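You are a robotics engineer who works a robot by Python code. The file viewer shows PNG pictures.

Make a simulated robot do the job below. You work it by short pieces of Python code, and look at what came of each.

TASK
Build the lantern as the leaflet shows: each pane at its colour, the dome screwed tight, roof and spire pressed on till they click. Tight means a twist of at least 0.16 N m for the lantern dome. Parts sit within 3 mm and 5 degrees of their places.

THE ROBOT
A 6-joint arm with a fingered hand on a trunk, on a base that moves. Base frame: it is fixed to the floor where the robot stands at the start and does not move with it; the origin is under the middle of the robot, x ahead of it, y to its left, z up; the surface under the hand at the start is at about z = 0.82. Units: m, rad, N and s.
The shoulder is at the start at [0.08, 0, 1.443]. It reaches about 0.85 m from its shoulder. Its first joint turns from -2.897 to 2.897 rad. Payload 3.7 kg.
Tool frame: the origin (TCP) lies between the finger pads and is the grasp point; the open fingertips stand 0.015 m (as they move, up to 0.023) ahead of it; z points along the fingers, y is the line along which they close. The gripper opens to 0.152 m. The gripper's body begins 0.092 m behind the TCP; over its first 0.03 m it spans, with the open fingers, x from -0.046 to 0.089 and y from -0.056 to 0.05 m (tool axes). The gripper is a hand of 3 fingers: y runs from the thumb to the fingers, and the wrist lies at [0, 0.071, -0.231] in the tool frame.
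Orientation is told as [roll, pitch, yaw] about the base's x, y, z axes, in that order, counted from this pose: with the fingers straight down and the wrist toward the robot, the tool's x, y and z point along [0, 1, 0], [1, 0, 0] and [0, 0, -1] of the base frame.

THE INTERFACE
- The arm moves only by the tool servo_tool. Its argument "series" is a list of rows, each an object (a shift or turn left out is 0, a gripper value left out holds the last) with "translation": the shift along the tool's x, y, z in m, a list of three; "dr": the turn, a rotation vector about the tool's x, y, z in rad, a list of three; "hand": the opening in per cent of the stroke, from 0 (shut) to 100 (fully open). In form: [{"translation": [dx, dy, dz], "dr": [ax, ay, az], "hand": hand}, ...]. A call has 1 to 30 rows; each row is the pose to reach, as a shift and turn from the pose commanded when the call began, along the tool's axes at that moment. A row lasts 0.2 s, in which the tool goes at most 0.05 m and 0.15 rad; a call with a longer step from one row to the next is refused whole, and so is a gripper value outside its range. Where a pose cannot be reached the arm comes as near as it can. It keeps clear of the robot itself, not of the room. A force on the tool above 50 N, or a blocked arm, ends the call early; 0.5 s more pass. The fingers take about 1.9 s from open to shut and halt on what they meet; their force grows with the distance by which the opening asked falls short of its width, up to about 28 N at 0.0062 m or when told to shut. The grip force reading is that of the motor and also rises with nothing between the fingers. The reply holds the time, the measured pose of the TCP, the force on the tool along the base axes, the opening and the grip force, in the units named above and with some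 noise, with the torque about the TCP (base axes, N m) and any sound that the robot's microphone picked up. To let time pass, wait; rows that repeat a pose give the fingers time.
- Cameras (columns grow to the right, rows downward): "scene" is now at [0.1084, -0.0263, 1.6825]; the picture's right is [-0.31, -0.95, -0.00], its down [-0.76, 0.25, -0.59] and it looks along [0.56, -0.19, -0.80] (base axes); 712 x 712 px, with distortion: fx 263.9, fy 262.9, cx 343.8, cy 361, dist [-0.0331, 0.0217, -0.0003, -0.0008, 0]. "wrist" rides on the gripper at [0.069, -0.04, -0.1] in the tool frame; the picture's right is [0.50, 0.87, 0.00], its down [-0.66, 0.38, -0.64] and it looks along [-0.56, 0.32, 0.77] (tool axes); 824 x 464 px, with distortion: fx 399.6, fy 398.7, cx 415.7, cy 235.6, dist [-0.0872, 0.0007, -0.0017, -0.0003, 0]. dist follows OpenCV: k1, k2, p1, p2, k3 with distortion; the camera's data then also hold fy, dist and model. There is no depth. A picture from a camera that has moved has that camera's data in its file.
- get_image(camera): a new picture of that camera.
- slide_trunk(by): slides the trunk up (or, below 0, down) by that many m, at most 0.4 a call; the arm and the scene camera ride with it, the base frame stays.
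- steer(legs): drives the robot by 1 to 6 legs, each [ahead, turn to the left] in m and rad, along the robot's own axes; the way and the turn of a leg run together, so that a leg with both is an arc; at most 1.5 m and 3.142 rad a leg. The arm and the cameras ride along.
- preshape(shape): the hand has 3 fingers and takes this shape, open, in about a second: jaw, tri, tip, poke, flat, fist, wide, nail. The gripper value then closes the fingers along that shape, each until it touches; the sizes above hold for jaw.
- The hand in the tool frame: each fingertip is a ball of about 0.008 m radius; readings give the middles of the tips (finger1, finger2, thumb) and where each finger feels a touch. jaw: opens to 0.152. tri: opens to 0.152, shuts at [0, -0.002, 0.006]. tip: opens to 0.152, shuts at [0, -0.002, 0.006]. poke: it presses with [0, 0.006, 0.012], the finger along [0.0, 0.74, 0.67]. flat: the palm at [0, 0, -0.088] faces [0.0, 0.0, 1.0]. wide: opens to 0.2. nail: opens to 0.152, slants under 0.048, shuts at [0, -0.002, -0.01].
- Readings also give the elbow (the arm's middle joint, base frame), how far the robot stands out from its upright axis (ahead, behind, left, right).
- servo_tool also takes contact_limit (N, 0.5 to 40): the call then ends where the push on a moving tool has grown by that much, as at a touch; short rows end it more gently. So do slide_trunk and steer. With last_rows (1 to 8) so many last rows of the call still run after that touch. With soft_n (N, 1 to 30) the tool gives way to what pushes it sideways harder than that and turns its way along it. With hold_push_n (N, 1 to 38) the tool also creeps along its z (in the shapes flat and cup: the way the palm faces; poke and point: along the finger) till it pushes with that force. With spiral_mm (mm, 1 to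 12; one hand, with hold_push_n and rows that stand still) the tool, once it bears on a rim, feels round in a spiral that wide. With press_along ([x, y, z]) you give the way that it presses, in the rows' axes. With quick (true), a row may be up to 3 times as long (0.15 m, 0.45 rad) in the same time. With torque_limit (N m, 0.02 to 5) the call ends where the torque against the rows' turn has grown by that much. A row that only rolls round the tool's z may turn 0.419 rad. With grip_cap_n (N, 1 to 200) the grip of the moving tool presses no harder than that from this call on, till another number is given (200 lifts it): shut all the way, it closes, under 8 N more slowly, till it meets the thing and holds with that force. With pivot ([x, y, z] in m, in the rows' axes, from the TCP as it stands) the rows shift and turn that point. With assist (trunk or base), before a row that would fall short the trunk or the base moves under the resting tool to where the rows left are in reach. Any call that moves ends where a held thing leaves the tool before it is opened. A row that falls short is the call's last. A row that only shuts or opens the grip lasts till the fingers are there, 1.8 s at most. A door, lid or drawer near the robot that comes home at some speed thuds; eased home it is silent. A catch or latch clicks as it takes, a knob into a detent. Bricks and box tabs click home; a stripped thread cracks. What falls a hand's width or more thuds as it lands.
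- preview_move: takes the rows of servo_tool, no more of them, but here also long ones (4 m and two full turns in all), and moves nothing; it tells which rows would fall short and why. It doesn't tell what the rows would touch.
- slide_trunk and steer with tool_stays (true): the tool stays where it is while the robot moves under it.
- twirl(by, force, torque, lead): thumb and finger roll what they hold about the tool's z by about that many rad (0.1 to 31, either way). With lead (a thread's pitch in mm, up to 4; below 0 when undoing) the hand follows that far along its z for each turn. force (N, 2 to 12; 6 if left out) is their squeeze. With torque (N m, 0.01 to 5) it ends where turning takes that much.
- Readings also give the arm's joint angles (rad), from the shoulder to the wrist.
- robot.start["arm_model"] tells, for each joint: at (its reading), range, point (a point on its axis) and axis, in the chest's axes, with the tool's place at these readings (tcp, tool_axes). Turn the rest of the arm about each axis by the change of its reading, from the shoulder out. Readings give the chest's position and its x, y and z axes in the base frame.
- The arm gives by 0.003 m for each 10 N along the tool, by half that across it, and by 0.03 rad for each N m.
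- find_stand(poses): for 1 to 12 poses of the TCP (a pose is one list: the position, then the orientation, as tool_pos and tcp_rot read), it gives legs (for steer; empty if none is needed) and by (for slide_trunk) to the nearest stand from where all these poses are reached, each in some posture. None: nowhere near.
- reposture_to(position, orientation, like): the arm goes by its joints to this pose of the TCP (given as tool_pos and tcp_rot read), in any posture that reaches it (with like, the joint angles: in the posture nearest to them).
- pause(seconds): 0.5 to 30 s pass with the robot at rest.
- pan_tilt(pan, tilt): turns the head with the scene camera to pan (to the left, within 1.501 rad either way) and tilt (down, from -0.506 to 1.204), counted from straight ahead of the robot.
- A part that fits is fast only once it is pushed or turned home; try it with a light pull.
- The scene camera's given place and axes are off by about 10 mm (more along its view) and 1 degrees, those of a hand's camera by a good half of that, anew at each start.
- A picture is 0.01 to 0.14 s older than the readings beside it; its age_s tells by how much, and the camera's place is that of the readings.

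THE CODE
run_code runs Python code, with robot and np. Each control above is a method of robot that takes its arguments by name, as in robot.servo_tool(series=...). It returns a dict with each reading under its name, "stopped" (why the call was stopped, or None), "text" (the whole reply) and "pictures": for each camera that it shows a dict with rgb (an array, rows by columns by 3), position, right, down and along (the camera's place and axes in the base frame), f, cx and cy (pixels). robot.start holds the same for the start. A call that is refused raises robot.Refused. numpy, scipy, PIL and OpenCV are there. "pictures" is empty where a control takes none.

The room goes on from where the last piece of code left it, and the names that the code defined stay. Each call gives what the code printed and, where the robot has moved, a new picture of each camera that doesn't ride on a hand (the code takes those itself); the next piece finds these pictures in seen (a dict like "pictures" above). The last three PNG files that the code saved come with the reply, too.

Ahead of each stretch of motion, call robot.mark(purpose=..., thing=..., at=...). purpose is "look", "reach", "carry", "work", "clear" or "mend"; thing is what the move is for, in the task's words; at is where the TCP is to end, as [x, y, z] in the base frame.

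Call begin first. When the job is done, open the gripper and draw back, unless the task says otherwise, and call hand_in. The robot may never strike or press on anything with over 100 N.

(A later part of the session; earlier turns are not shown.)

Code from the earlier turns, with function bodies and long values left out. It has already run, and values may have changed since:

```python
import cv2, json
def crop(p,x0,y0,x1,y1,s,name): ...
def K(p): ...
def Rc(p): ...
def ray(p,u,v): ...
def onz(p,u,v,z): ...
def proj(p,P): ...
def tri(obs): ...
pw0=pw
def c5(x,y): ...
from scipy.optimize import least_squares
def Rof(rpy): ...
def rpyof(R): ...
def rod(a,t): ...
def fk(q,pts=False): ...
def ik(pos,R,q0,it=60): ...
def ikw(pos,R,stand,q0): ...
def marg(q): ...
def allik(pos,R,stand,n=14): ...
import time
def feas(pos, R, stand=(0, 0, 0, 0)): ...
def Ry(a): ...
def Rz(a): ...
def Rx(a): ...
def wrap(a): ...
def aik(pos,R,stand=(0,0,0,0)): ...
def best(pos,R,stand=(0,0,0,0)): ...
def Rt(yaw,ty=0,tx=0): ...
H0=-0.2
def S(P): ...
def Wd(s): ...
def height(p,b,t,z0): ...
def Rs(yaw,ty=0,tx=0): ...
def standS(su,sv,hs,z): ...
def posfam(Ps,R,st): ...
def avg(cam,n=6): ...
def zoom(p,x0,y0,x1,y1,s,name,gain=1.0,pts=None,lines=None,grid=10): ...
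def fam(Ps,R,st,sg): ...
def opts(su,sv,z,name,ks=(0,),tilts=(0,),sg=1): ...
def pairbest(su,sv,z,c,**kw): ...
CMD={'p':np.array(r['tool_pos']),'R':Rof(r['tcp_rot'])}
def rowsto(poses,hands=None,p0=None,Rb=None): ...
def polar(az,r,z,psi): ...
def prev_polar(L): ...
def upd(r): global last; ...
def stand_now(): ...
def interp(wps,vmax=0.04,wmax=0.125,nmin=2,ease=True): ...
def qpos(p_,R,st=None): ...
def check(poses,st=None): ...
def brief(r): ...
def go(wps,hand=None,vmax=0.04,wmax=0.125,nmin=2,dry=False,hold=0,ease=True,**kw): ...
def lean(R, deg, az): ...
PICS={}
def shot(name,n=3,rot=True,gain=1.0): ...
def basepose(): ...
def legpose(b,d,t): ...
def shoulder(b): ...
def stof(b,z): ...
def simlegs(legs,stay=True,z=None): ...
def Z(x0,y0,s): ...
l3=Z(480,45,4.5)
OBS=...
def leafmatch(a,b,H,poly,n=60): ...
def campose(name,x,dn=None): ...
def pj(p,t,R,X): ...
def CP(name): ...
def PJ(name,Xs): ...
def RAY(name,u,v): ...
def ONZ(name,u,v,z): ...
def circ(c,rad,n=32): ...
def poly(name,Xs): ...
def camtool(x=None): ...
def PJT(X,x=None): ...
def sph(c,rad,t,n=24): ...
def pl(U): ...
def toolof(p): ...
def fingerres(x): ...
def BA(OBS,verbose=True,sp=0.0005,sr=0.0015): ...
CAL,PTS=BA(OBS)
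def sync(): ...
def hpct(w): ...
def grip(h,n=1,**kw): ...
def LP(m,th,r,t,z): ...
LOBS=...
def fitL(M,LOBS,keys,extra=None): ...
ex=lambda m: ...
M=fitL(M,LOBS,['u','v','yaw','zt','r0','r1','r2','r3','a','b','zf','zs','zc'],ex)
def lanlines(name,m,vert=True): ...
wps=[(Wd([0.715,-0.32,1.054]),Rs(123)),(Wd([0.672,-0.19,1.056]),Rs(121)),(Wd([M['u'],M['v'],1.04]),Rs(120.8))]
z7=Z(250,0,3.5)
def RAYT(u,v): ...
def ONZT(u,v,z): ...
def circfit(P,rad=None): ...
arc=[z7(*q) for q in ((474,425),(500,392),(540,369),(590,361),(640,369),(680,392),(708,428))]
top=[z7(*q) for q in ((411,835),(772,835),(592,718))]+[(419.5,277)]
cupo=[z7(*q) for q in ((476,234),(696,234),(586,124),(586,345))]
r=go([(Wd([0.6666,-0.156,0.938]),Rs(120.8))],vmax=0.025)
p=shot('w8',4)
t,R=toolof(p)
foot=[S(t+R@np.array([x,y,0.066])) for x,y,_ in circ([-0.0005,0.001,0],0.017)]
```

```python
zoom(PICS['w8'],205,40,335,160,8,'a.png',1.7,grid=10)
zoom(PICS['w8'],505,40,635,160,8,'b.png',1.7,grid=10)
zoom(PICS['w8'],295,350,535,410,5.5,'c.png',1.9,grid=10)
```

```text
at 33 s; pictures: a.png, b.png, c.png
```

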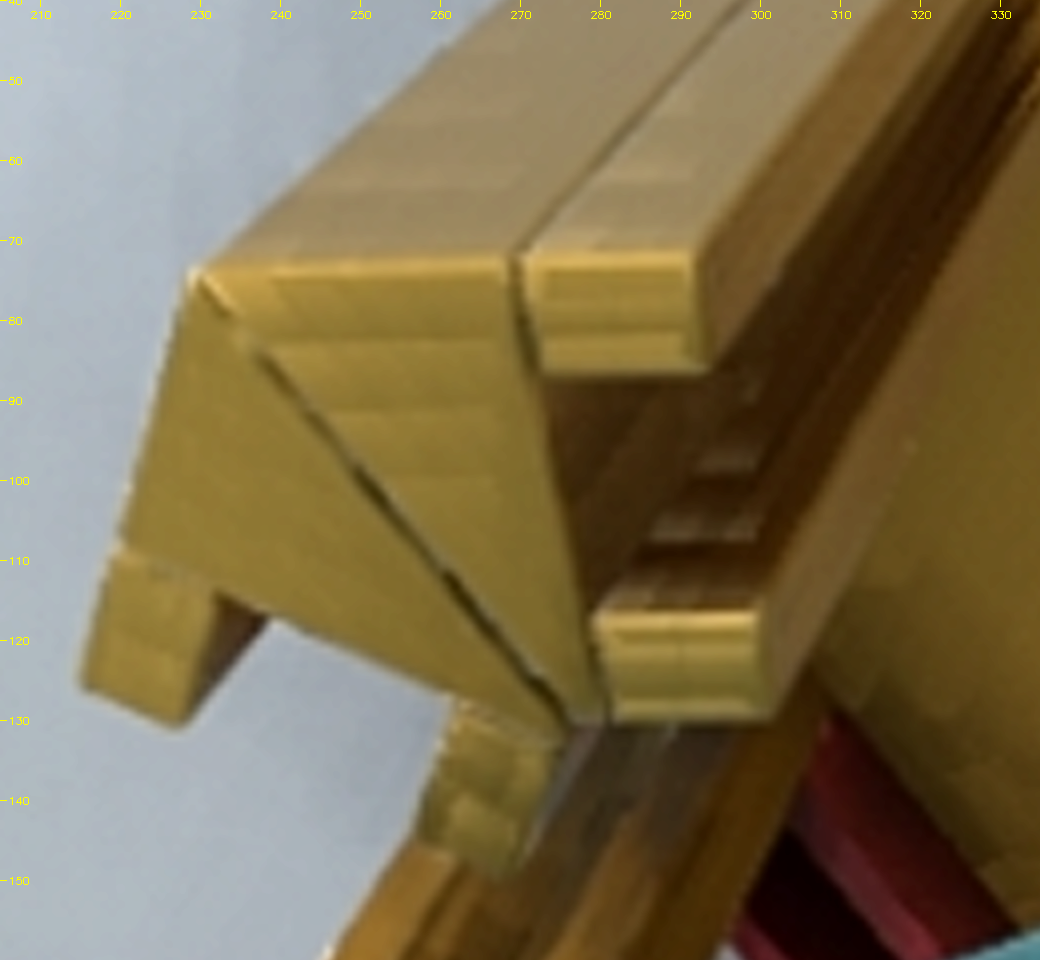

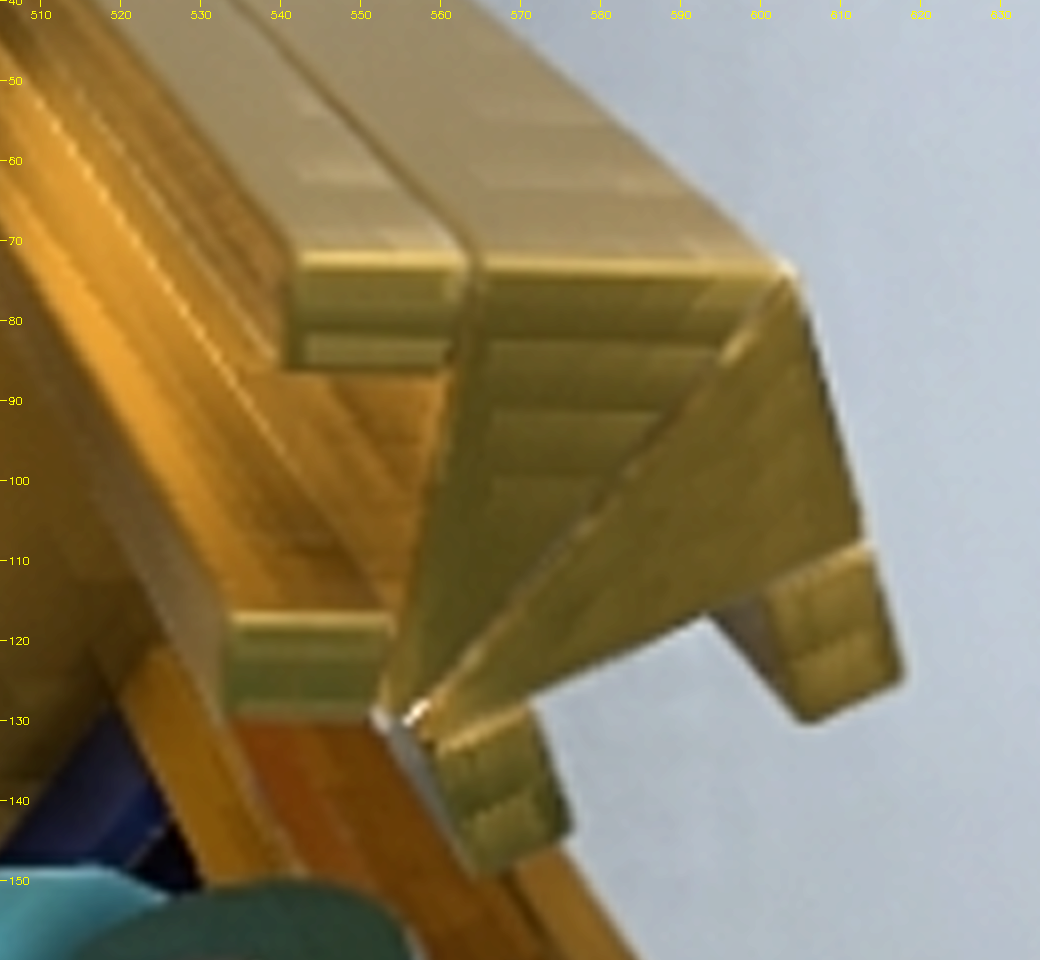

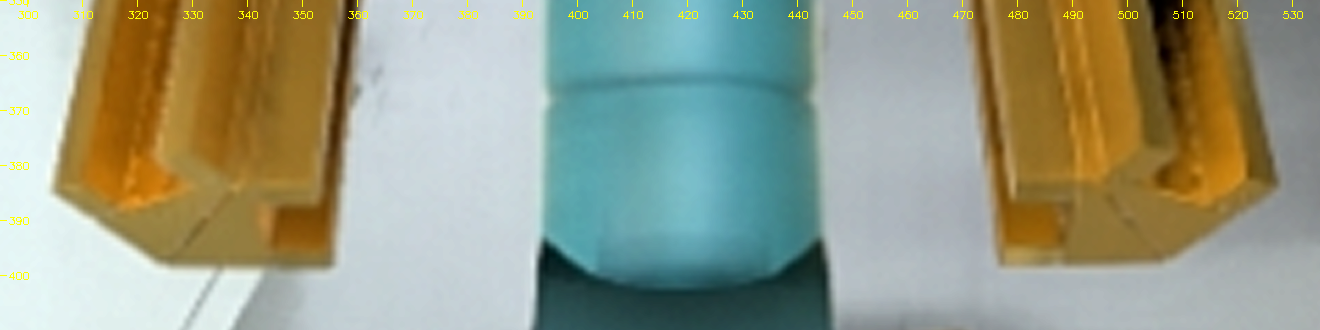

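```python
A=Z(205,40,8);B=Z(505,40,8);C=Z(295,350,5.5)
def addpost(n,zf,th,sg,d): 
    return [(n,zf(*xy),th,k[:2],k[2:],sg,'zt') for k,xy in d.items()]
LOBS=[o for i,o in enumerate(LOBS) if i!=29 and o[6]!='zt' or (o[6]=='zt' and o[3]=='r3')]
LOBS+=addpost('w8',A,240,1,{'r3a':(697,249),'r2a':(711,376),'r2b':(540,378),'r1b':(590,612),'r1a':(762,609),'r0a':(775,720),'r3c':(192,265)})
LOBS+=addpost('w8',A,300,-1,{'r3a':(76,686),'r2a':(184,734),'r2b':(219,590),'r1a':(412,835),'r0a':(513,884)})
LOBS+=addpost('w8',B,240,-1,{'r3a':(296,249),'r2a':(282,373),'r2b':(452,372),'r1b':(398,613),'r1a':(230,610),'r0a':(219,720),'r3c':(795,262)})
LOBS+=addpost('w8',B,180,1,{'r3a':(908,681),'r2a':(803,728),'r2b':(765,588),'r1a':(576,828),'r0a':(476,882)})
LOBS+=addpost('w8',C,60,-1,{'r3a':(334,268),'r3c':(164,268),'r0a':(321,181)})+addpost('w8',C,0,1,{'r3a':(52,190)})
LOBS+=addpost('w8',C,60,1,{'r3a':(999,267),'r3c':(1160,266),'r0a':(1013,181)})+addpost('w8',C,120,-1,{'r3a':(1280,183)})
LOBS+=addpost('w7',z7,0,-1,{'r3c':(73,489),'r3a':(133,555)})+addpost('w7',z7,120,1,{'r3c':(1104,486)})+addpost('w7',z7,60,-1,{'r3c':(371,830)})+addpost('w7',z7,60,1,{'r3c':(805,829)})+addpost('w7',z7,240,1,{'r0a':(389,96)})+addpost('w7',z7,300,-1,{'r3a':(238,92)})
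z8=Z(320,40,5)
CUP=[('w7',z7(*q),'ro') for q in ((476,234),(696,234),(586,124),(586,345))]+[('w8',z8(*q),'ro') for q in ((480,227),(272,420),(340,277),(620,275))]+[('w8',z8(*q),'rc') for q in ((480,257),(304,420),(360,302),(600,300))]+[('w3',l3(*q),'ro') for q in ((362,566),(588,548),(485,474),(467,638))]
M['ro']=0.0215
def mval(m,k): return m['r3']*0.57735 if k=='c' else m[k]
def und(p,uv): 
    x=cv2.undistortPointsIter(np.array([[uv]],float),K(p),np.array(p['dist'],float),None,None,(3,100,1e-9))[0,0];return np.array([x[0],x[1],1.])
DN={}
def BA2(keys,verbose=True,sp=0.001,sr=0.002):
    global CAL,M,PTS
    names=sorted({n for o in OBS.values() for n in o}|{o[0] for o in LOBS}|{o[0] for o in CUP}); pts=list(OBS)
    X0=[PTS[k] if k in PTS else tri([(PICS[n],*uv) for n,uv in OBS[k].items()])[0] for k in pts]
    nk=len(keys);o1=12+6*len(names);o2=o1+nk
    x0=np.r_[CAL,np.concatenate([DN.get(n,np.zeros(6)) for n in names]),[M[k] for k in keys],np.ravel(X0)]
    cu=[und(PICS[n],uv) for n,uv,k in CUP]; RW=Rz(H0)
    def res(x,split=False):
        out=[x[0:3]/0.004,x[3:6]/0.007,x[6:9]/0.008,x[9:12]/0.012,fingerres(x)];cp={}
        for i,n in enumerate(names):
            dn=x[12+6*i:18+6*i]; out+=[dn[:3]/sp,dn[3:]/sr]; cp[n]=campose(n,x,dn)
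        m=dict(M);m.update(zip(keys,x[o1:o2])); X=x[o2:].reshape(-1,3); lo=[]
        for j,k in enumerate(pts):
            for n,uv in OBS[k].items(): out.append((pj(PICS[n],*cp[n],X[j])[0]-uv)/0.5)
        for n,uv,th,rk,tk,sg,zk in LOBS: lo.append((pj(PICS[n],*cp[n],RW@LP(m,th,m[rk],sg*mval(m,tk),m[zk]))[0]-uv)/0.6)
        co=[]
        for (n,uv,k),d in zip(CUP,cu):
            t,R=cp[n];t=RW.T@t;d=RW.T@R@d;s_=(m['zc']-t[2])/d[2];P=t+s_*d;co.append((np.hypot(P[0]-m['u'],P[1]-m['v'])-m[k])/s_*400/0.5)
        if split: return lo,co
        return np.concatenate(out+lo+[co])
    xs=np.full(len(x0),0.003); 
    if 'yaw' in keys: xs[o1+keys.index('yaw')]=0.3
    s=least_squares(res,x0,loss='soft_l1',x_scale=xs,max_nfev=25); x=s.x
    sd=np.sqrt(np.diag(np.linalg.inv(s.jac.T@s.jac)))
    CAL=x[:12];M=dict(M);M.update(zip(keys,x[o1:o2]));PTS=dict(zip(pts,x[o2:].reshape(-1,3)))
    for i,n in enumerate(names): DN[n]=x[12+6*i:18+6*i]
    print('cal',x[:6],'sd',sd[:6],'cost',s.cost); print({k:round(float(v),4) for k,v in M.items()}); print('sd',dict(zip(keys,sd[o1:o2].round(4).tolist())))
    if verbose:
        for n in names: print(n,DN[n])
        lo,co=res(x,True); print([(LOBS[i][0],i,np.round(l*0.6,1).tolist()) for i,l in enumerate(lo) if np.abs(l).max()*0.6>1.0]); print(np.round(np.array(co)*0.5,1))
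def CP(name): return campose(name,CAL,DN.get(name))
MK=['u','v','yaw','zt','r0','r1','r2','r3','a','b','zf','zs','zc','rc','ro']
t0=time.time();BA2(MK);print(time.time()-t0)
def truetool(name):
    t,R=CP(name);ct,Rct=camtool();Rt_=R@Rct.T;return t-Rt_@ct,Rt_
t,R=truetool('w8');print('tool',S(t),np.degrees(rpyof(Rz(-H0)@R)))
fc=circfit([ONZT(*q,0.066) for q in arc],0.017)[0];print('foot',fc,S(t+R@np.r_[fc,0.066]))
```

```text
cal [-0.0014  0.0011 -0.008  -0.0002  0.0025  0.0027] sd [0.0004 0.0022 0.0024 0.0018 0.002  0.0018] cost 52.40224257085887
{'u': 0.6666, 'v': -0.1547, 'yaw': 0.8099, 'zt': 0.9704, 'r0': 0.0494, 'r1': 0.0523, 'r2': 0.0584, 'r3': 0.0612, 'a': 0.0233, 'b': 0.0276, 'zf': 0.8505, 'zs': 0.8633, 'zc': 0.8635, 'rc': 0.018, 'Rb': 0.088, 'zb': 0.829, 'ro': 0.0212}
sd {'u': 0.0008, 'v': 0.0012, 'yaw': 0.1535, 'zt': 0.003, 'r0': 0.0003, 'r1': 0.0003, 'r2': 0.0003, 'r3': 0.0003, 'a': 0.0001, 'b': 0.0002, 'zf': 0.003, 'zs': 0.0031, 'zc': 0.003, 'rc': 0.0002, 'ro': 0.0002}
s1 [-0.0001 -0.      0.     -0.0002  0.0003 -0.    ]
w0 [ 0.0004  0.0003  0.0003  0.0001 -0.0007  0.0004]
w1 [-0.0006 -0.0009 -0.0004  0.0015 -0.0008 -0.0003]
w3 [-0.0001  0.      0.001   0.0001 -0.0001 -0.0003]
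w4 [-0.0002  0.0005 -0.0006 -0.0002  0.0007  0.0005]
w5 [-0.0001  0.0004 -0.0005  0.0001  0.0002  0.0002]
w7 [ 0.0001  0.0004  0.0005 -0.     -0.0003  0.0005]
w8 [ 0.0006 -0.0011 -0.0002 -0.0021 -0.0007 -0.0009]
[('w3', 6, [-0.3, -2.1]), ('w3', 7, [0.6, -1.6]), ('w1', 11, [-1.3, -0.5]), ('w1', 12, [1.1, -0.5]), ('w8', 48, [1.7, -0.3]), ('w7', 57, [-1.7, -1.5])]
[ 0.3  0.8  0.6  0.3 -0.3 -1.9 -0.6 -0.3  0.6 -1.7 -0.1  0.2  0.3  0.1
  0.3  0.1]
12.61259412765503
tool [ 0.6659 -0.1544  0.9394] [ -0.0977   0.1134 120.8271]
foot [0.     0.0006] [ 0.6657 -0.154   0.8734]
at 33 s; pictures: none, as the robot has not moved
```

```python
def rel(dl,hand=None,**kw):
    # dl: list of cumulative shelf-frame shifts, optional 4th entry yaw (deg)
    rows=[]
    for d in dl:
        row={'translation':(CMD['R'].T@Wd(d[:3])).tolist()}
        if len(d)>3: row['dr']=(CMD['R'].T@Wd([0,0,np.radians(d[3])] if len(d)==4 else np.radians(d[3:6]))).tolist()
        if hand is not None: row['hand']=float(hand)
        rows.append(row)
    r=robot.servo_tool(series=rows,**kw); upd(r); brief(r); return r
r=rel([(0.0009,-0.0007,-0.004)]+[(0.0009,-0.0007,-z) for z in (0.008,0.012,0.016,0.019,0.021,0.023,0.025,0.027)],contact_limit=3.5)
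p=shot('w9',3); print(S(toolof(p)[0]))
zoom(p,320,40,520,200,5,'a.png',1.6,grid=20)
```

```text
t 35.7 stop stopped in row 9: the force on the tool changed by as much as was asked; the commanded pose now lies on the row's line, as far along as the tool got | S [ 0.6673 -0.1569  0.9164] rpy [ -0.11   0.   120.84] F [-0.5, 0.3, 1.2] T [-0.01, 0.01, -0.04] w 0.0294 g 13.7 q [-1.511, 0.422, 0.0, 1.159, -0.632, -1.264, -1.976] chest [0.1788, -0.0689, 1.4768]
    touch: [[0.0137, 0.0102, 0.0051], [-0.016, 0.0089, 0.006], [-0.0002, -0.0159, 0.0062]]
    joints allow a turn about the tool's z of: [1.047, -0.698]
    stopped in row 9: the force on the tool changed by as much as was asked; the commanded pose now lies on the row's line, as far along as the tool got
[ 0.6667 -0.1557  0.9173]
at 36 s; pictures: scene, w9.png, a.png
```

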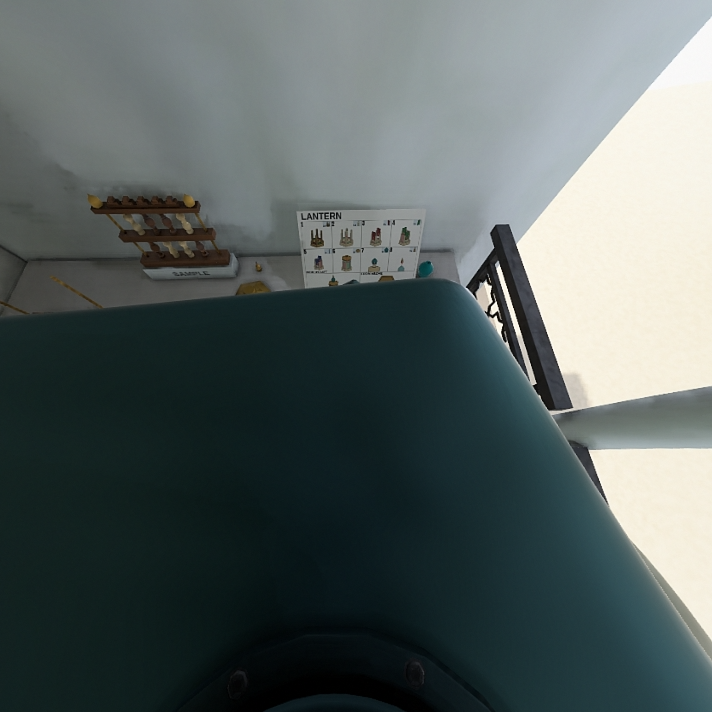

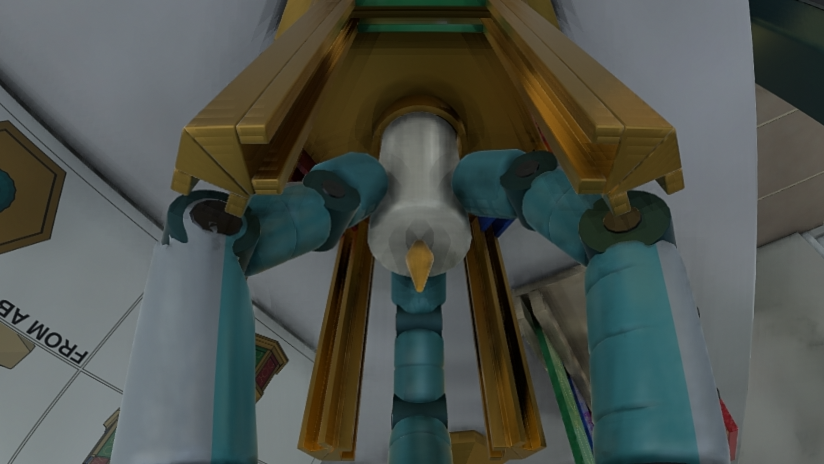

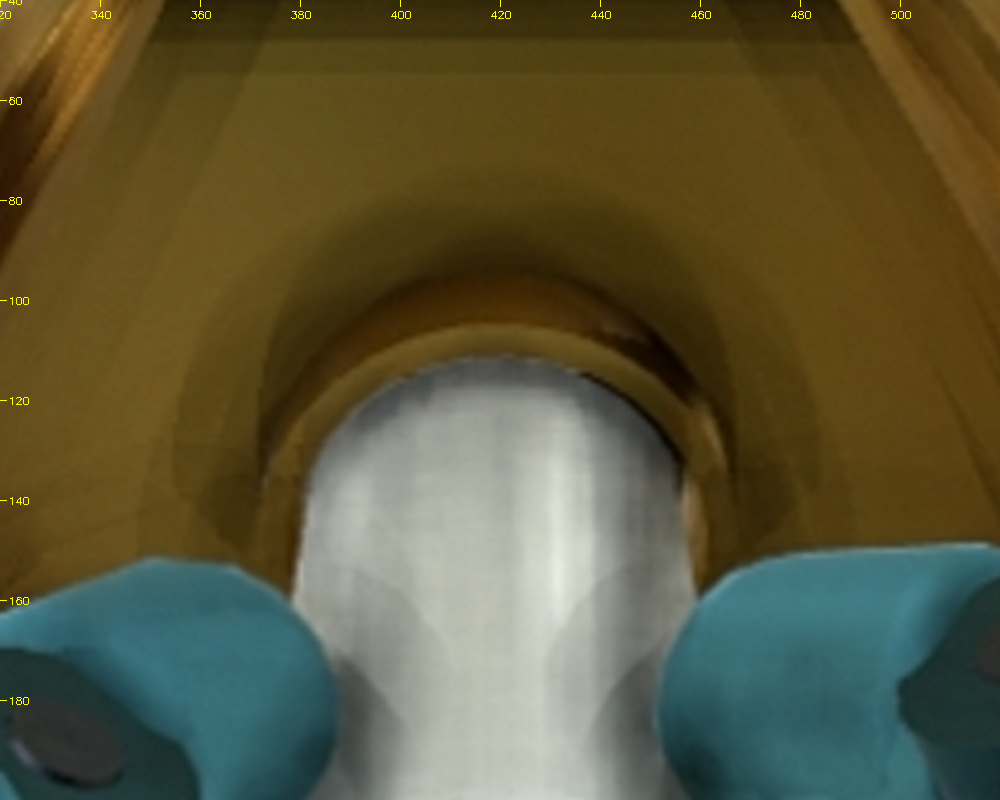

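```python
robot.mark(purpose='clear',thing='candle',at=Wd([0.6666,-0.155,1.01]).tolist())
r=grip(hpct(0.046))
r=rel([(0,0,0.012),(0,0,0.04),(0,0,0.072),(0,0,0.093)])
p=shot('w10',3); print(S(toolof(p)[0]))
PE={'rB':((252.3,363.7),(268.5,362)),'bB':((275.7,361),(291.7,359.4)),'gB':((299,358.6),(314.7,357)),'gF':((250.5,383.6),(268.3,381.7)),'bF':((275.2,380.8),(292.3,379)),'rF':((299.7,378),(317,376.2))}
for n,(a,b) in PE.items(): print(n,ONZ('s1',*a,0.94),ONZ('s1',*b,0.94))
for uv in ((352.3,336.3),(369.5,335.2),(345.5,349),(381.3,345.5),(358,361.5),(375.7,359.3)): print(ONZ('s1',*uv,0.9704))
zoom(PICS['w7'],490,130,620,400,4,'a.png',1.7,grid=20)
zoom(PICS['w1'],690,0,824,230,4.5,'b.png',1.5,grid=20)
```

```text
t 36.9 stop None | S [ 0.6674 -0.1569  0.9159] rpy [ -0.11   0.   120.84] F [0.7, 0.4, -0.3] T [-0.01, 0.01, -0.02] w 0.0468 g 0.1 q [-1.511, 0.422, 0.0, 1.157, -0.632, -1.262, -1.974] chest [0.179, -0.0689, 1.4769]
    mean force: [-0.44, 0.06, 0.72]
    joints allow a turn about the tool's z of: [1.047, -0.698]
[[0.0269, 0.0153, 0.0057], [-0.0281, 0.016, 0.0051], [0.0001, -0.0303, 0.0057]]
t 38.1 stop None | S [ 0.6662 -0.1564  1.01  ] rpy [ -0.17   0.11 120.84] F [0.3, -0.1, 0.1] T [-0.04, 0.0, -0.01] w 0.047 g 0.0 q [-1.511, 0.433, 0.0, 1.497, -0.599, -1.548, -2.178] chest [0.1791, -0.069, 1.4768]
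    joints allow a turn about the tool's z of: [0.873, -0.698]
[ 0.6667 -0.1557  1.0098]
rB [0.661  0.2322 0.94  ] [0.6619 0.177  0.94  ]
bB [0.6634 0.1524 0.94  ] [0.664  0.0972 0.94  ]
gB [0.6646 0.0718 0.94  ] [0.6653 0.017  0.94  ]
gF [0.5805 0.2319 0.94  ] [0.5812 0.1743 0.94  ]
bF [0.5821 0.1519 0.94  ] [0.5827 0.0959 0.94  ]
rF [0.5838 0.0715 0.94  ] [0.5843 0.014  0.94  ]
[ 0.7197 -0.123   0.9704]
[ 0.718  -0.1853  0.9704]
[ 0.6648 -0.0915  0.9704]
[ 0.6661 -0.2178  0.9704]
[ 0.6072 -0.1262  0.9704]
[ 0.6094 -0.1867  0.9704]
at 38 s; pictures: scene, w10.png, a.png, b.png
```

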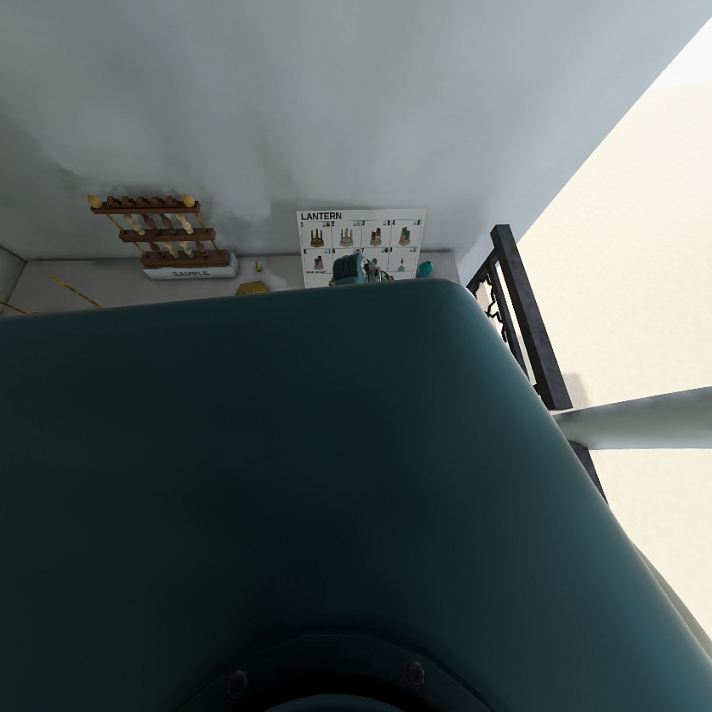

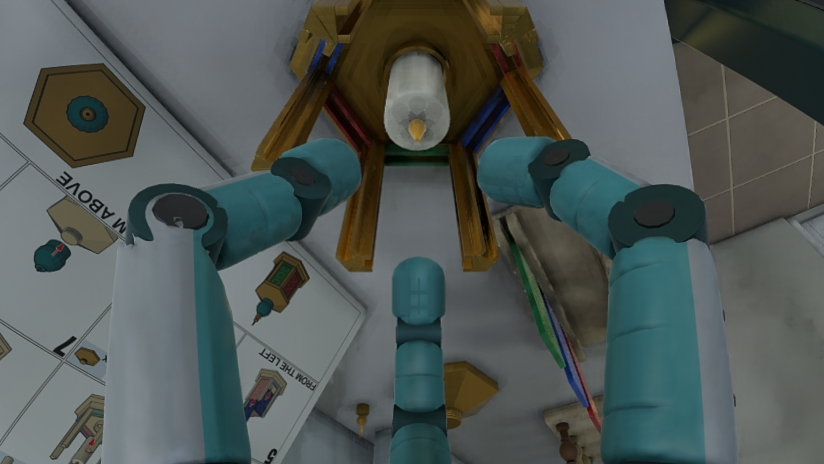

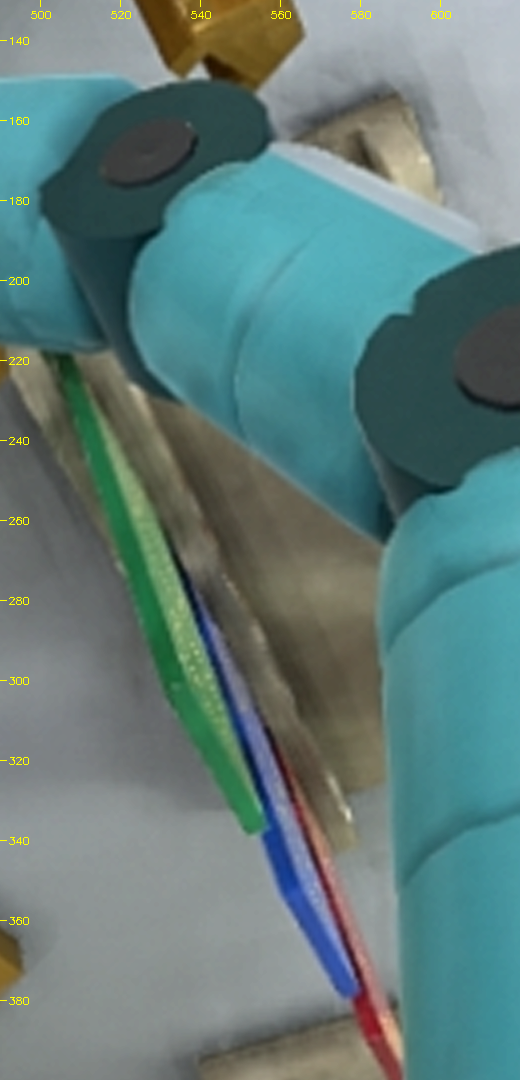

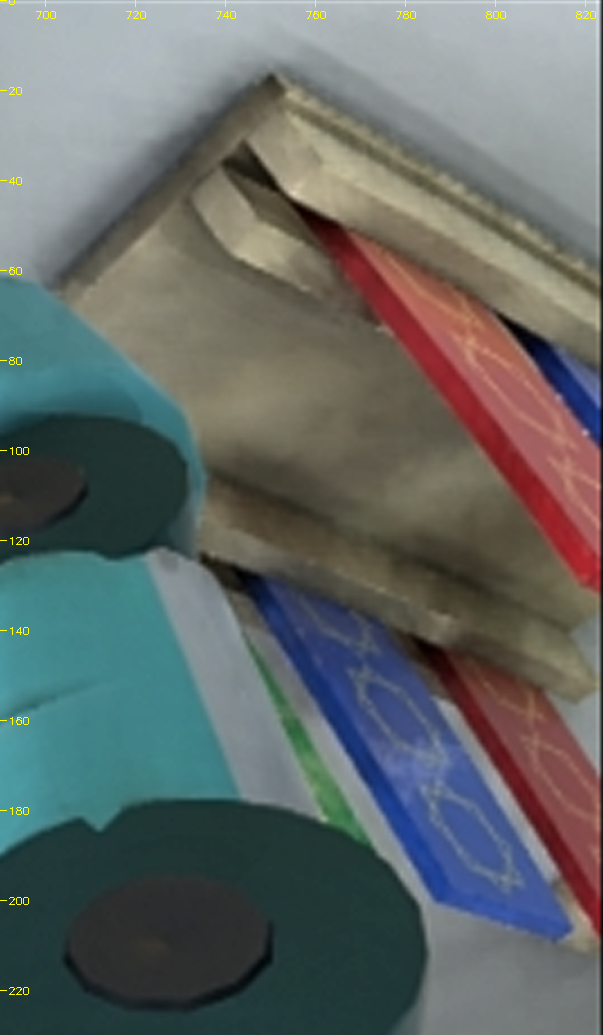

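```python
def TRI(obs):
    A_=np.zeros((3,3));b=np.zeros(3)
    for n,uv in obs:
        o,d=RAY(n,*uv);Mx=np.eye(3)-np.outer(d,d);A_+=Mx;b+=Mx@o
    X=np.linalg.solve(A_,b);return X,[np.round(PJ(n,X)[0]-uv,1).tolist() for n,uv in obs]
q7=Z(490,130,4);q1=Z(690,0,4.5)
print(TRI([('w7',q7(288,893)),('w1',q1(442,898)),('s1',PE['bB'][1])]))
print(TRI([('w7',q7(348,995)),('w1',q1(562,936)),('s1',PE['bB'][0])]))
print(TRI([('w7',q7(175,700)),('s1',PE['gB'][1])]),TRI([('w7',q7(255,832)),('s1',PE['gB'][0])]))
# finger joints in the closed hand (finger1, side plane 11 mm off)
for nm,uv in (('dist',(528,168)),('mid',(622,217))):
    t,d=RAYT(*uv);n_=np.array([0.5,-0.866,0]);s_=(0.011-t@n_)/(d@n_);X=t+s_*d;print(nm,X@[0.866,0.5,0],X[2])
panes={'rF':(0.584,0.043),'rB':(0.662,0.204),'gB':(0.665,0.044),'gF':(0.581,0.203),'bF':(0.583,0.124),'bB':(0.664,0.125)}
AP=0.0553
def slotc(a): return LP(M,a,AP,0,0)[:2]
def mpose(c,zs,psi,su,sv,z=1.477): return min(fam((*c,zz),Rs(psi),standS(su,sv,0,z),1) for zz in zs)
SV=np.arange(-0.32,0.21,0.04)
def show(label,c,zs,psi,z=1.477):
    print(label,psi,' sv:',' '.join('%3d'%round(s*100) for s in SV))
    for su in (0.08,0.12,0.16,0.2,0.24):
        print('   su %.2f   '%su+' '*(len(label)-5),' '.join('  .' if (m:=mpose(c,zs,psi,su,sv,z))<0 else '%3d'%(m*100) for sv in SV))
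for n in ('rF','rB'):
    for psi in (120,180): show('pick '+n,panes[n],(0.944,0.99),psi)
for a in (0,180):
    for psi in (120.8,180.8): show('slot%3d'%a,slotc(a),(0.975,1.097),psi)
```

```text
(array([0.6597, 0.0964, 0.9476]), [[0.8, -0.4], [-0.2, -0.5], [-0.1, -0.3]])
(array([0.6594, 0.151 , 0.9468]), [[0.4, 0.3], [-0.0, -0.8], [-0.0, -0.2]])
(array([0.6607, 0.0172, 0.9481]), [[0.8, -1.5], [-0.2, -0.3]]) (array([0.6603, 0.0713, 0.9463]), [[0.3, -0.4], [-0.0, -0.1]])
dist 0.040135960512734346 -0.012838531443325363
mid 0.05343727528122834 -0.04338440278969384
pick rF 120  sv: -32 -28 -24 -20 -16 -12  -8  -4   0   4   8  12  16  20
   su 0.08        .   .   .   .   .  46  46  47  49  52  56  61  66  72
   su 0.12        .   .   .  28  34  34  35  37  40  44  49  54  59  64
   su 0.16        .   .  28  24  23  24  26  29  33  38  43  48  54  59
   su 0.20        .  21  16  14  14  16  18  22  27  32  38  44  50  55
   su 0.24       17  10   6   5   6   8  12  16  22  28  35  41  48  52
pick rF 180  sv: -32 -28 -24 -20 -16 -12  -8  -4   0   4   8  12  16  20
   su 0.08        .   .  52  44  34  24  15   6   .   .   .   .   .   .
   su 0.12        .  64  53  44  35  26  16   6   .   .   .   .   .   .
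   su 0.16       67  64  55  46  37  27  18   8   .   .   .   .   .   .
   su 0.20       72  66  57  49  40  30  20  10   .   .   .   .   .   .
   su 0.24       63  60  58  52  44  35  24  13   0   .   .   .   .   .
pick rB 120  sv: -32 -28 -24 -20 -16 -12  -8  -4   0   4   8  12  16  20
   su 0.08        .   .   .   .   .   .   .   .   .   .   .   .   .   .
   su 0.12        .   .   .   .   .   .   .   .   .   .   .   .  52  62
   su 0.16        .   .   .   .   .   .   .   .   .  46  45  46  49  52
   su 0.20        .   .   .   .   .   .   .  34  34  33  34  36  40  44
   su 0.24        .   .   .   .   .   .  28  24  23  23  25  29  33  37
pick rB 180  sv: -32 -28 -24 -20 -16 -12  -8  -4   0   4   8  12  16  20
   su 0.08        .   .   .   .   .   .   .   .   .   .  17   6   .   .
   su 0.12        .   .   .   .   .   .   .   .  35  25  15   6   .   .
   su 0.16        .   .   .   .   .   .  53  44  34  25  15   6   .   .
   su 0.20        .   .   .   .   .  64  54  44  35  26  16   7   .   .
   su 0.24        .   .   .   .  68  64  55  46  37  28  18   8   .   .
slot  0 120.8  sv: -32 -28 -24 -20 -16 -12  -8  -4   0   4   8  12  16  20
   su 0.08        .   .   .   .   .   .   .   .   .   .   .   .   .   .
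   su 0.12        .   .   .   .   .   .   .   .   .   .   .   .   .   .
   su 0.16        .   .   .  38  40  43  47  52  52  28   .   .   .   .
   su 0.20       24  24  25  26  29  32  36  41  46  52  49  45   .   .
   su 0.24       12  13  15  17  20  24  28  32  37  42  42  37  33  30
slot  0 180.8  sv: -32 -28 -24 -20 -16 -12  -8  -4   0   4   8  12  16  20
   su 0.08        .   .   .   .   .   .   .   .   .   .   .   .   .   .
   su 0.12        .   .   0   .   .   .   .   .   .   .   .   .   .   .
   su 0.16       15   7   0   .   .   .   .   .   .   .   .   .   .   .
   su 0.20       15   7   0   .   .   .   .   .   .   .   .   .   .   .
   su 0.24       15   8   0   .   .   .   .   .   .   .   .   .   .   .
slot180 120.8  sv: -32 -28 -24 -20 -16 -12  -8  -4   0   4   8  12  16  20
   su 0.08        .  27  27  29  32  35  39  43  48  54  50  39   .   .
   su 0.12       15  15  17  19  22  26  30  34  39  45  43  39  35  29
   su 0.16        5   6   8  11  14  18  22  27  32  37  37  32  28  24
   su 0.20        .   .   0   4   7  11  16  21  26  31  31  26  22  17
   su 0.24        .   .   .   .   1   6  11  15  20  26  25  20  15  11
slot180 180.8  sv: -32 -28 -24 -20 -16 -12  -8  -4   0   4   8  12  16  20
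   su 0.08       15   7   0   .   .   .   .   .   .   .   .   .   .   .
   su 0.12       15   8   0   .   .   .   .   .   .   .   .   .   .   .
   su 0.16       16   8   1   .   .   .   .   .   .   .   .   .   .   .
   su 0.20       17   9   1   .   .   .   .   .   .   .   .   .   .   .
   su 0.24       19  11   3   .   .   .   .   .   .   .   .   .   .   .
at 38 s; pictures: none, as the robot has not moved
```

```python
panes={'rF':(0.581,0.043),'rB':(0.659,0.203),'gB':(0.6605,0.044),'gF':(0.578,0.202),'bF':(0.580,0.123),'bB':(0.6596,0.1237)}
robot.mark(purpose='reach',thing='red pane',at=Wd([0.584,0.043,0.944]).tolist())
r=robot.steer(legs=[[-0.17,0.0]]); upd(r); brief(r); print(basepose(),shoulder(basepose()),r['stands out'])
shot('w11',3); print(sync())
r=go([(Wd([0.5845,0.043,0.985]),Rs(120.5))],hand=hpct(0.038),vmax=0.03)
p=shot('w12',4); print(S(toolof(p)[0]))
```

```text
t 39.8 stop None | S [0.6511 0.0098 1.0093] rpy [  0.     0.11 120.84] F [0.0, 0.0, 0.0] T [0.05, 0.0, 0.02] w 0.047 g 0.0 q [-1.513, 0.436, 0.0, 1.489, -0.604, -1.548, -2.176] chest [0.1964, 0.0951, 1.4768]
[ 0.1736  0.1322 -1.4758] [0.1812 0.0526] [0.268, 0.268, 0.515, 0.304]
[0.6511 0.0101 1.0092]
t 41.0 stop None | S [0.5841 0.0455 0.9853] rpy [ -0.06   0.46 120.44] F [0.6, 0.7, 0.5] T [-0.01, 0.0, -0.02] w 0.0376 g 0.1 q [-1.611, 0.234, 0.0, 1.712, -0.642, -1.616, -2.107] chest [0.1977, 0.0986, 1.4768]
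    joints allow a turn about the tool's z of: [0.698, -0.873]
[0.5852 0.0446 0.9856]
at 41 s; pictures: scene, w11.png, w12.png
```

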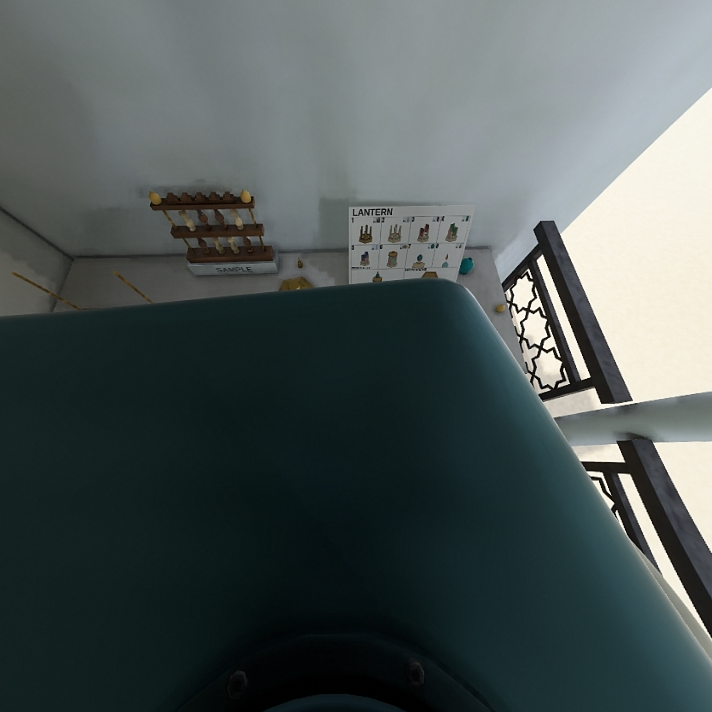

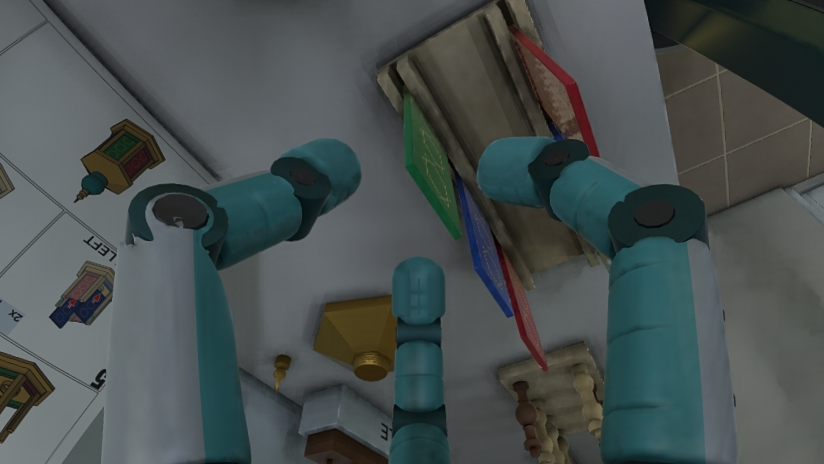

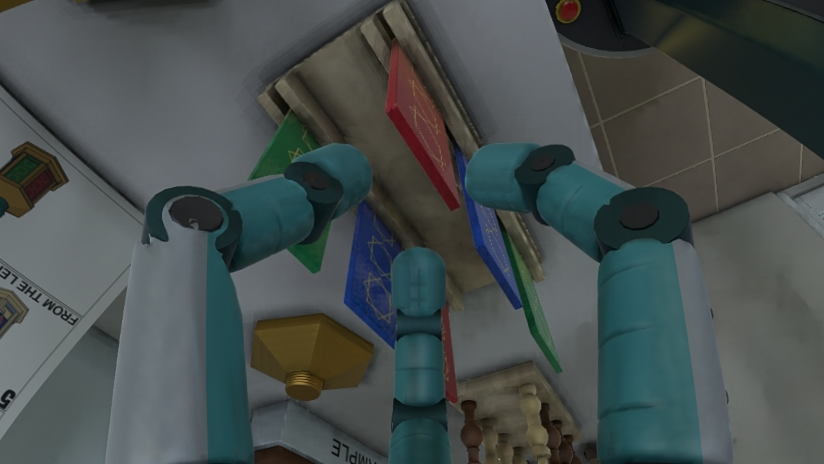

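```python
zoom(PICS['w12'],360,20,490,220,5.5,'a.png',1.6,grid=10)
zoom(PICS['w11'],385,15,615,380,3.2,'b.png',1.6,grid=20)
zoom(PICS['w12'],240,190,580,420,3.5,'c.png',1.6,grid=20)
```

```text
at 41 s; pictures: a.png, b.png, c.png
```

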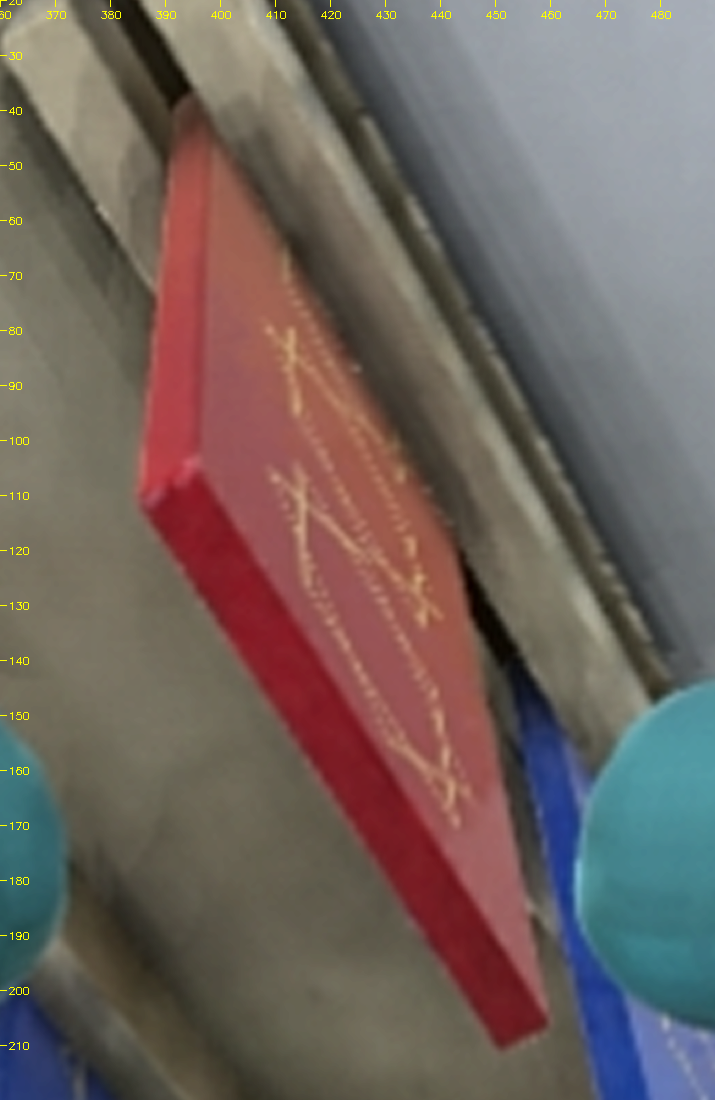

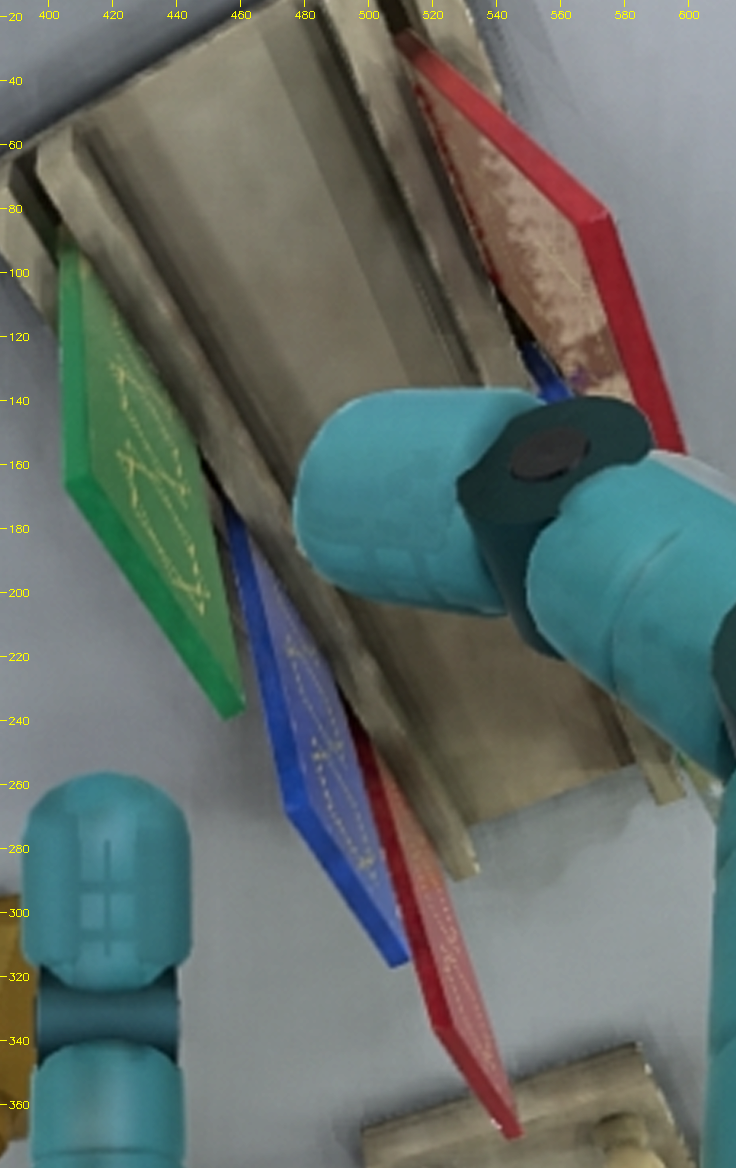

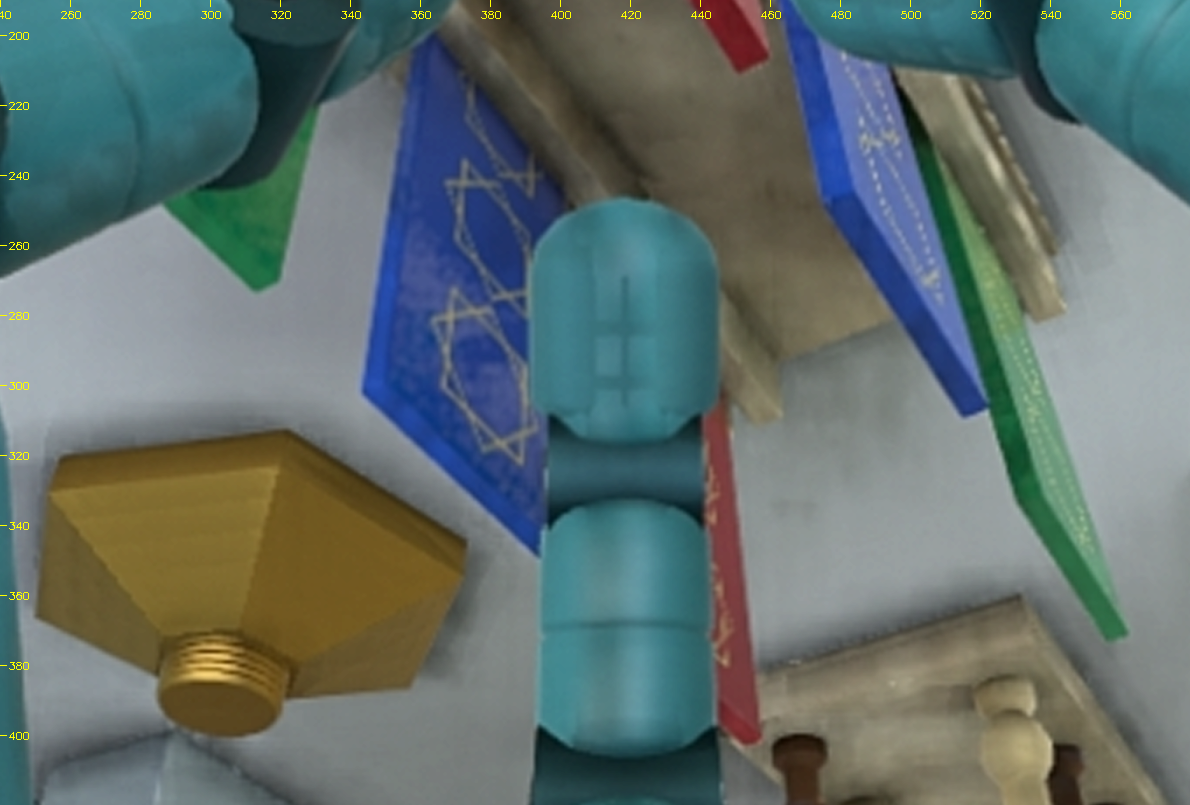

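```python
A=Z(360,20,5.5);B=Z(385,15,3.2);C=Z(240,190,3.5)
print('rF near-right',TRI([('w12',A(197,459)),('w11',B(609,209))]))
print('rF far-right',TRI([('w12',A(137,501)),('w11',B(579,231))]))
print('gB far-left',TRI([('w12',C(257,293)),('w11',B(226,721))]))
print('bB far-right',TRI([('w12',C(361,392)),('w11',B(283,816))]))
print('rB near-left',TRI([('w12',C(762,741)),('w11',B(522,1135))]))
for z in (0.947,):
    cs=[ONZ('w12',*A(*q),z) for q in ((197,459),(137,501),(503,1052),(550,1022))]
    print(np.array(cs),np.mean(cs,0))
    for nm,qs in dict(bF=((824,204),(858,192),(990,407),(963,418)),gF=((1014,498),(1035,490),(1130,634),(1110,642))).items():
        cs=[ONZ('w12',*C(*q),z) for q in qs]; print(nm,np.array(cs),np.mean(cs,0))
    for nm,qs in dict(gB=((64,488),(88,470),(247,708),(226,721)),bB=((283,816),(302,803),(410,961),(391,969)),rB=((432,1029),(448,1022),(522,1135),(506,1140))).items():
        cs=[ONZ('w11',*B(*q),z) for q in qs]; print(nm,np.mean(cs,0))
```

```text
rF near-right (array([0.5788, 0.0164, 0.9489]), [[0.2, 0.9], [-0.0, -0.8]])
rF far-right (array([0.5835, 0.0165, 0.9505]), [[0.2, 1.2], [-0.0, -1.1]])
gB far-left (array([0.6609, 0.0706, 0.9504]), [[0.1, 0.3], [-0.1, -0.3]])
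bB far-right (array([0.6619, 0.0972, 0.9492]), [[0.2, 0.9], [-0.2, -0.9]])
rB near-left (array([0.6553, 0.2281, 0.9499]), [[0.0, 0.0], [-0.0, -0.1]])
[[0.5792 0.0167 0.947 ]
 [0.5843 0.0173 0.947 ]
 [0.5835 0.0719 0.947 ]
 [0.5788 0.071  0.947 ]] [0.5814 0.0442 0.947 ]
bF [[0.5832 0.0978 0.947 ]
 [0.5782 0.0981 0.947 ]
 [0.5778 0.1512 0.947 ]
 [0.5826 0.1516 0.947 ]] [0.5805 0.1247 0.947 ]
gF [[0.5824 0.1767 0.947 ]
 [0.5785 0.1764 0.947 ]
 [0.5769 0.2315 0.947 ]
 [0.5812 0.2323 0.947 ]] [0.5797 0.2042 0.947 ]
gB [0.6603 0.0461 0.947 ]
bB [0.6598 0.1263 0.947 ]
rB [0.6585 0.2057 0.947 ]
at 41 s; pictures: none, as the robot has not moved
```

```python
print(sync())
r=go([(Wd([0.5846,0.0434,0.9455]),Rs(120.6))],hand=hpct(0.032),vmax=0.016)
shot('w13',3)
r=grip(0,grip_cap_n=16)
p=shot('w14',3); print(S(toolof(p)[0]))
```

```text
[0.5852 0.0446 0.9856]
t 42.3 stop None | S [0.584  0.0438 0.9451] rpy [  0.17  -0.23 120.66] F [0.1, 0.4, 0.0] T [-0.02, -0.01, 0.0] w 0.0326 g 0.1 q [-1.602, 0.215, 0.0, 1.587, -0.63, -1.501, -2.033] chest [0.1977, 0.099, 1.4768]
    joints allow a turn about the tool's z of: [0.873, -0.873]
t 43.8 stop None | S [0.5842 0.0438 0.9453] rpy [  0.06  -0.17 120.66] F [-0.3, -0.7, -0.7] T [-0.03, 0.0, 0.02] w 0.001 g 0.0 q [-1.602, 0.215, 0.0, 1.587, -0.63, -1.501, -2.033] chest [0.1966, 0.0991, 1.4776]
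    mean force: [-0.13, -0.2, 0.29]
    touch: [[0.006, 0.0045, 0.0056], -, [0.0035, -0.0026, 0.007]]
    joints allow a turn about the tool's z of: [0.873, -0.873]
[[0.0128, 0.0078, 0.0069], [-0.0086, 0.0051, 0.0059], [0.0, -0.0068, 0.0074]]
[0.5825 0.0434 0.9451]
at 44 s; pictures: scene, w13.png, w14.png
```

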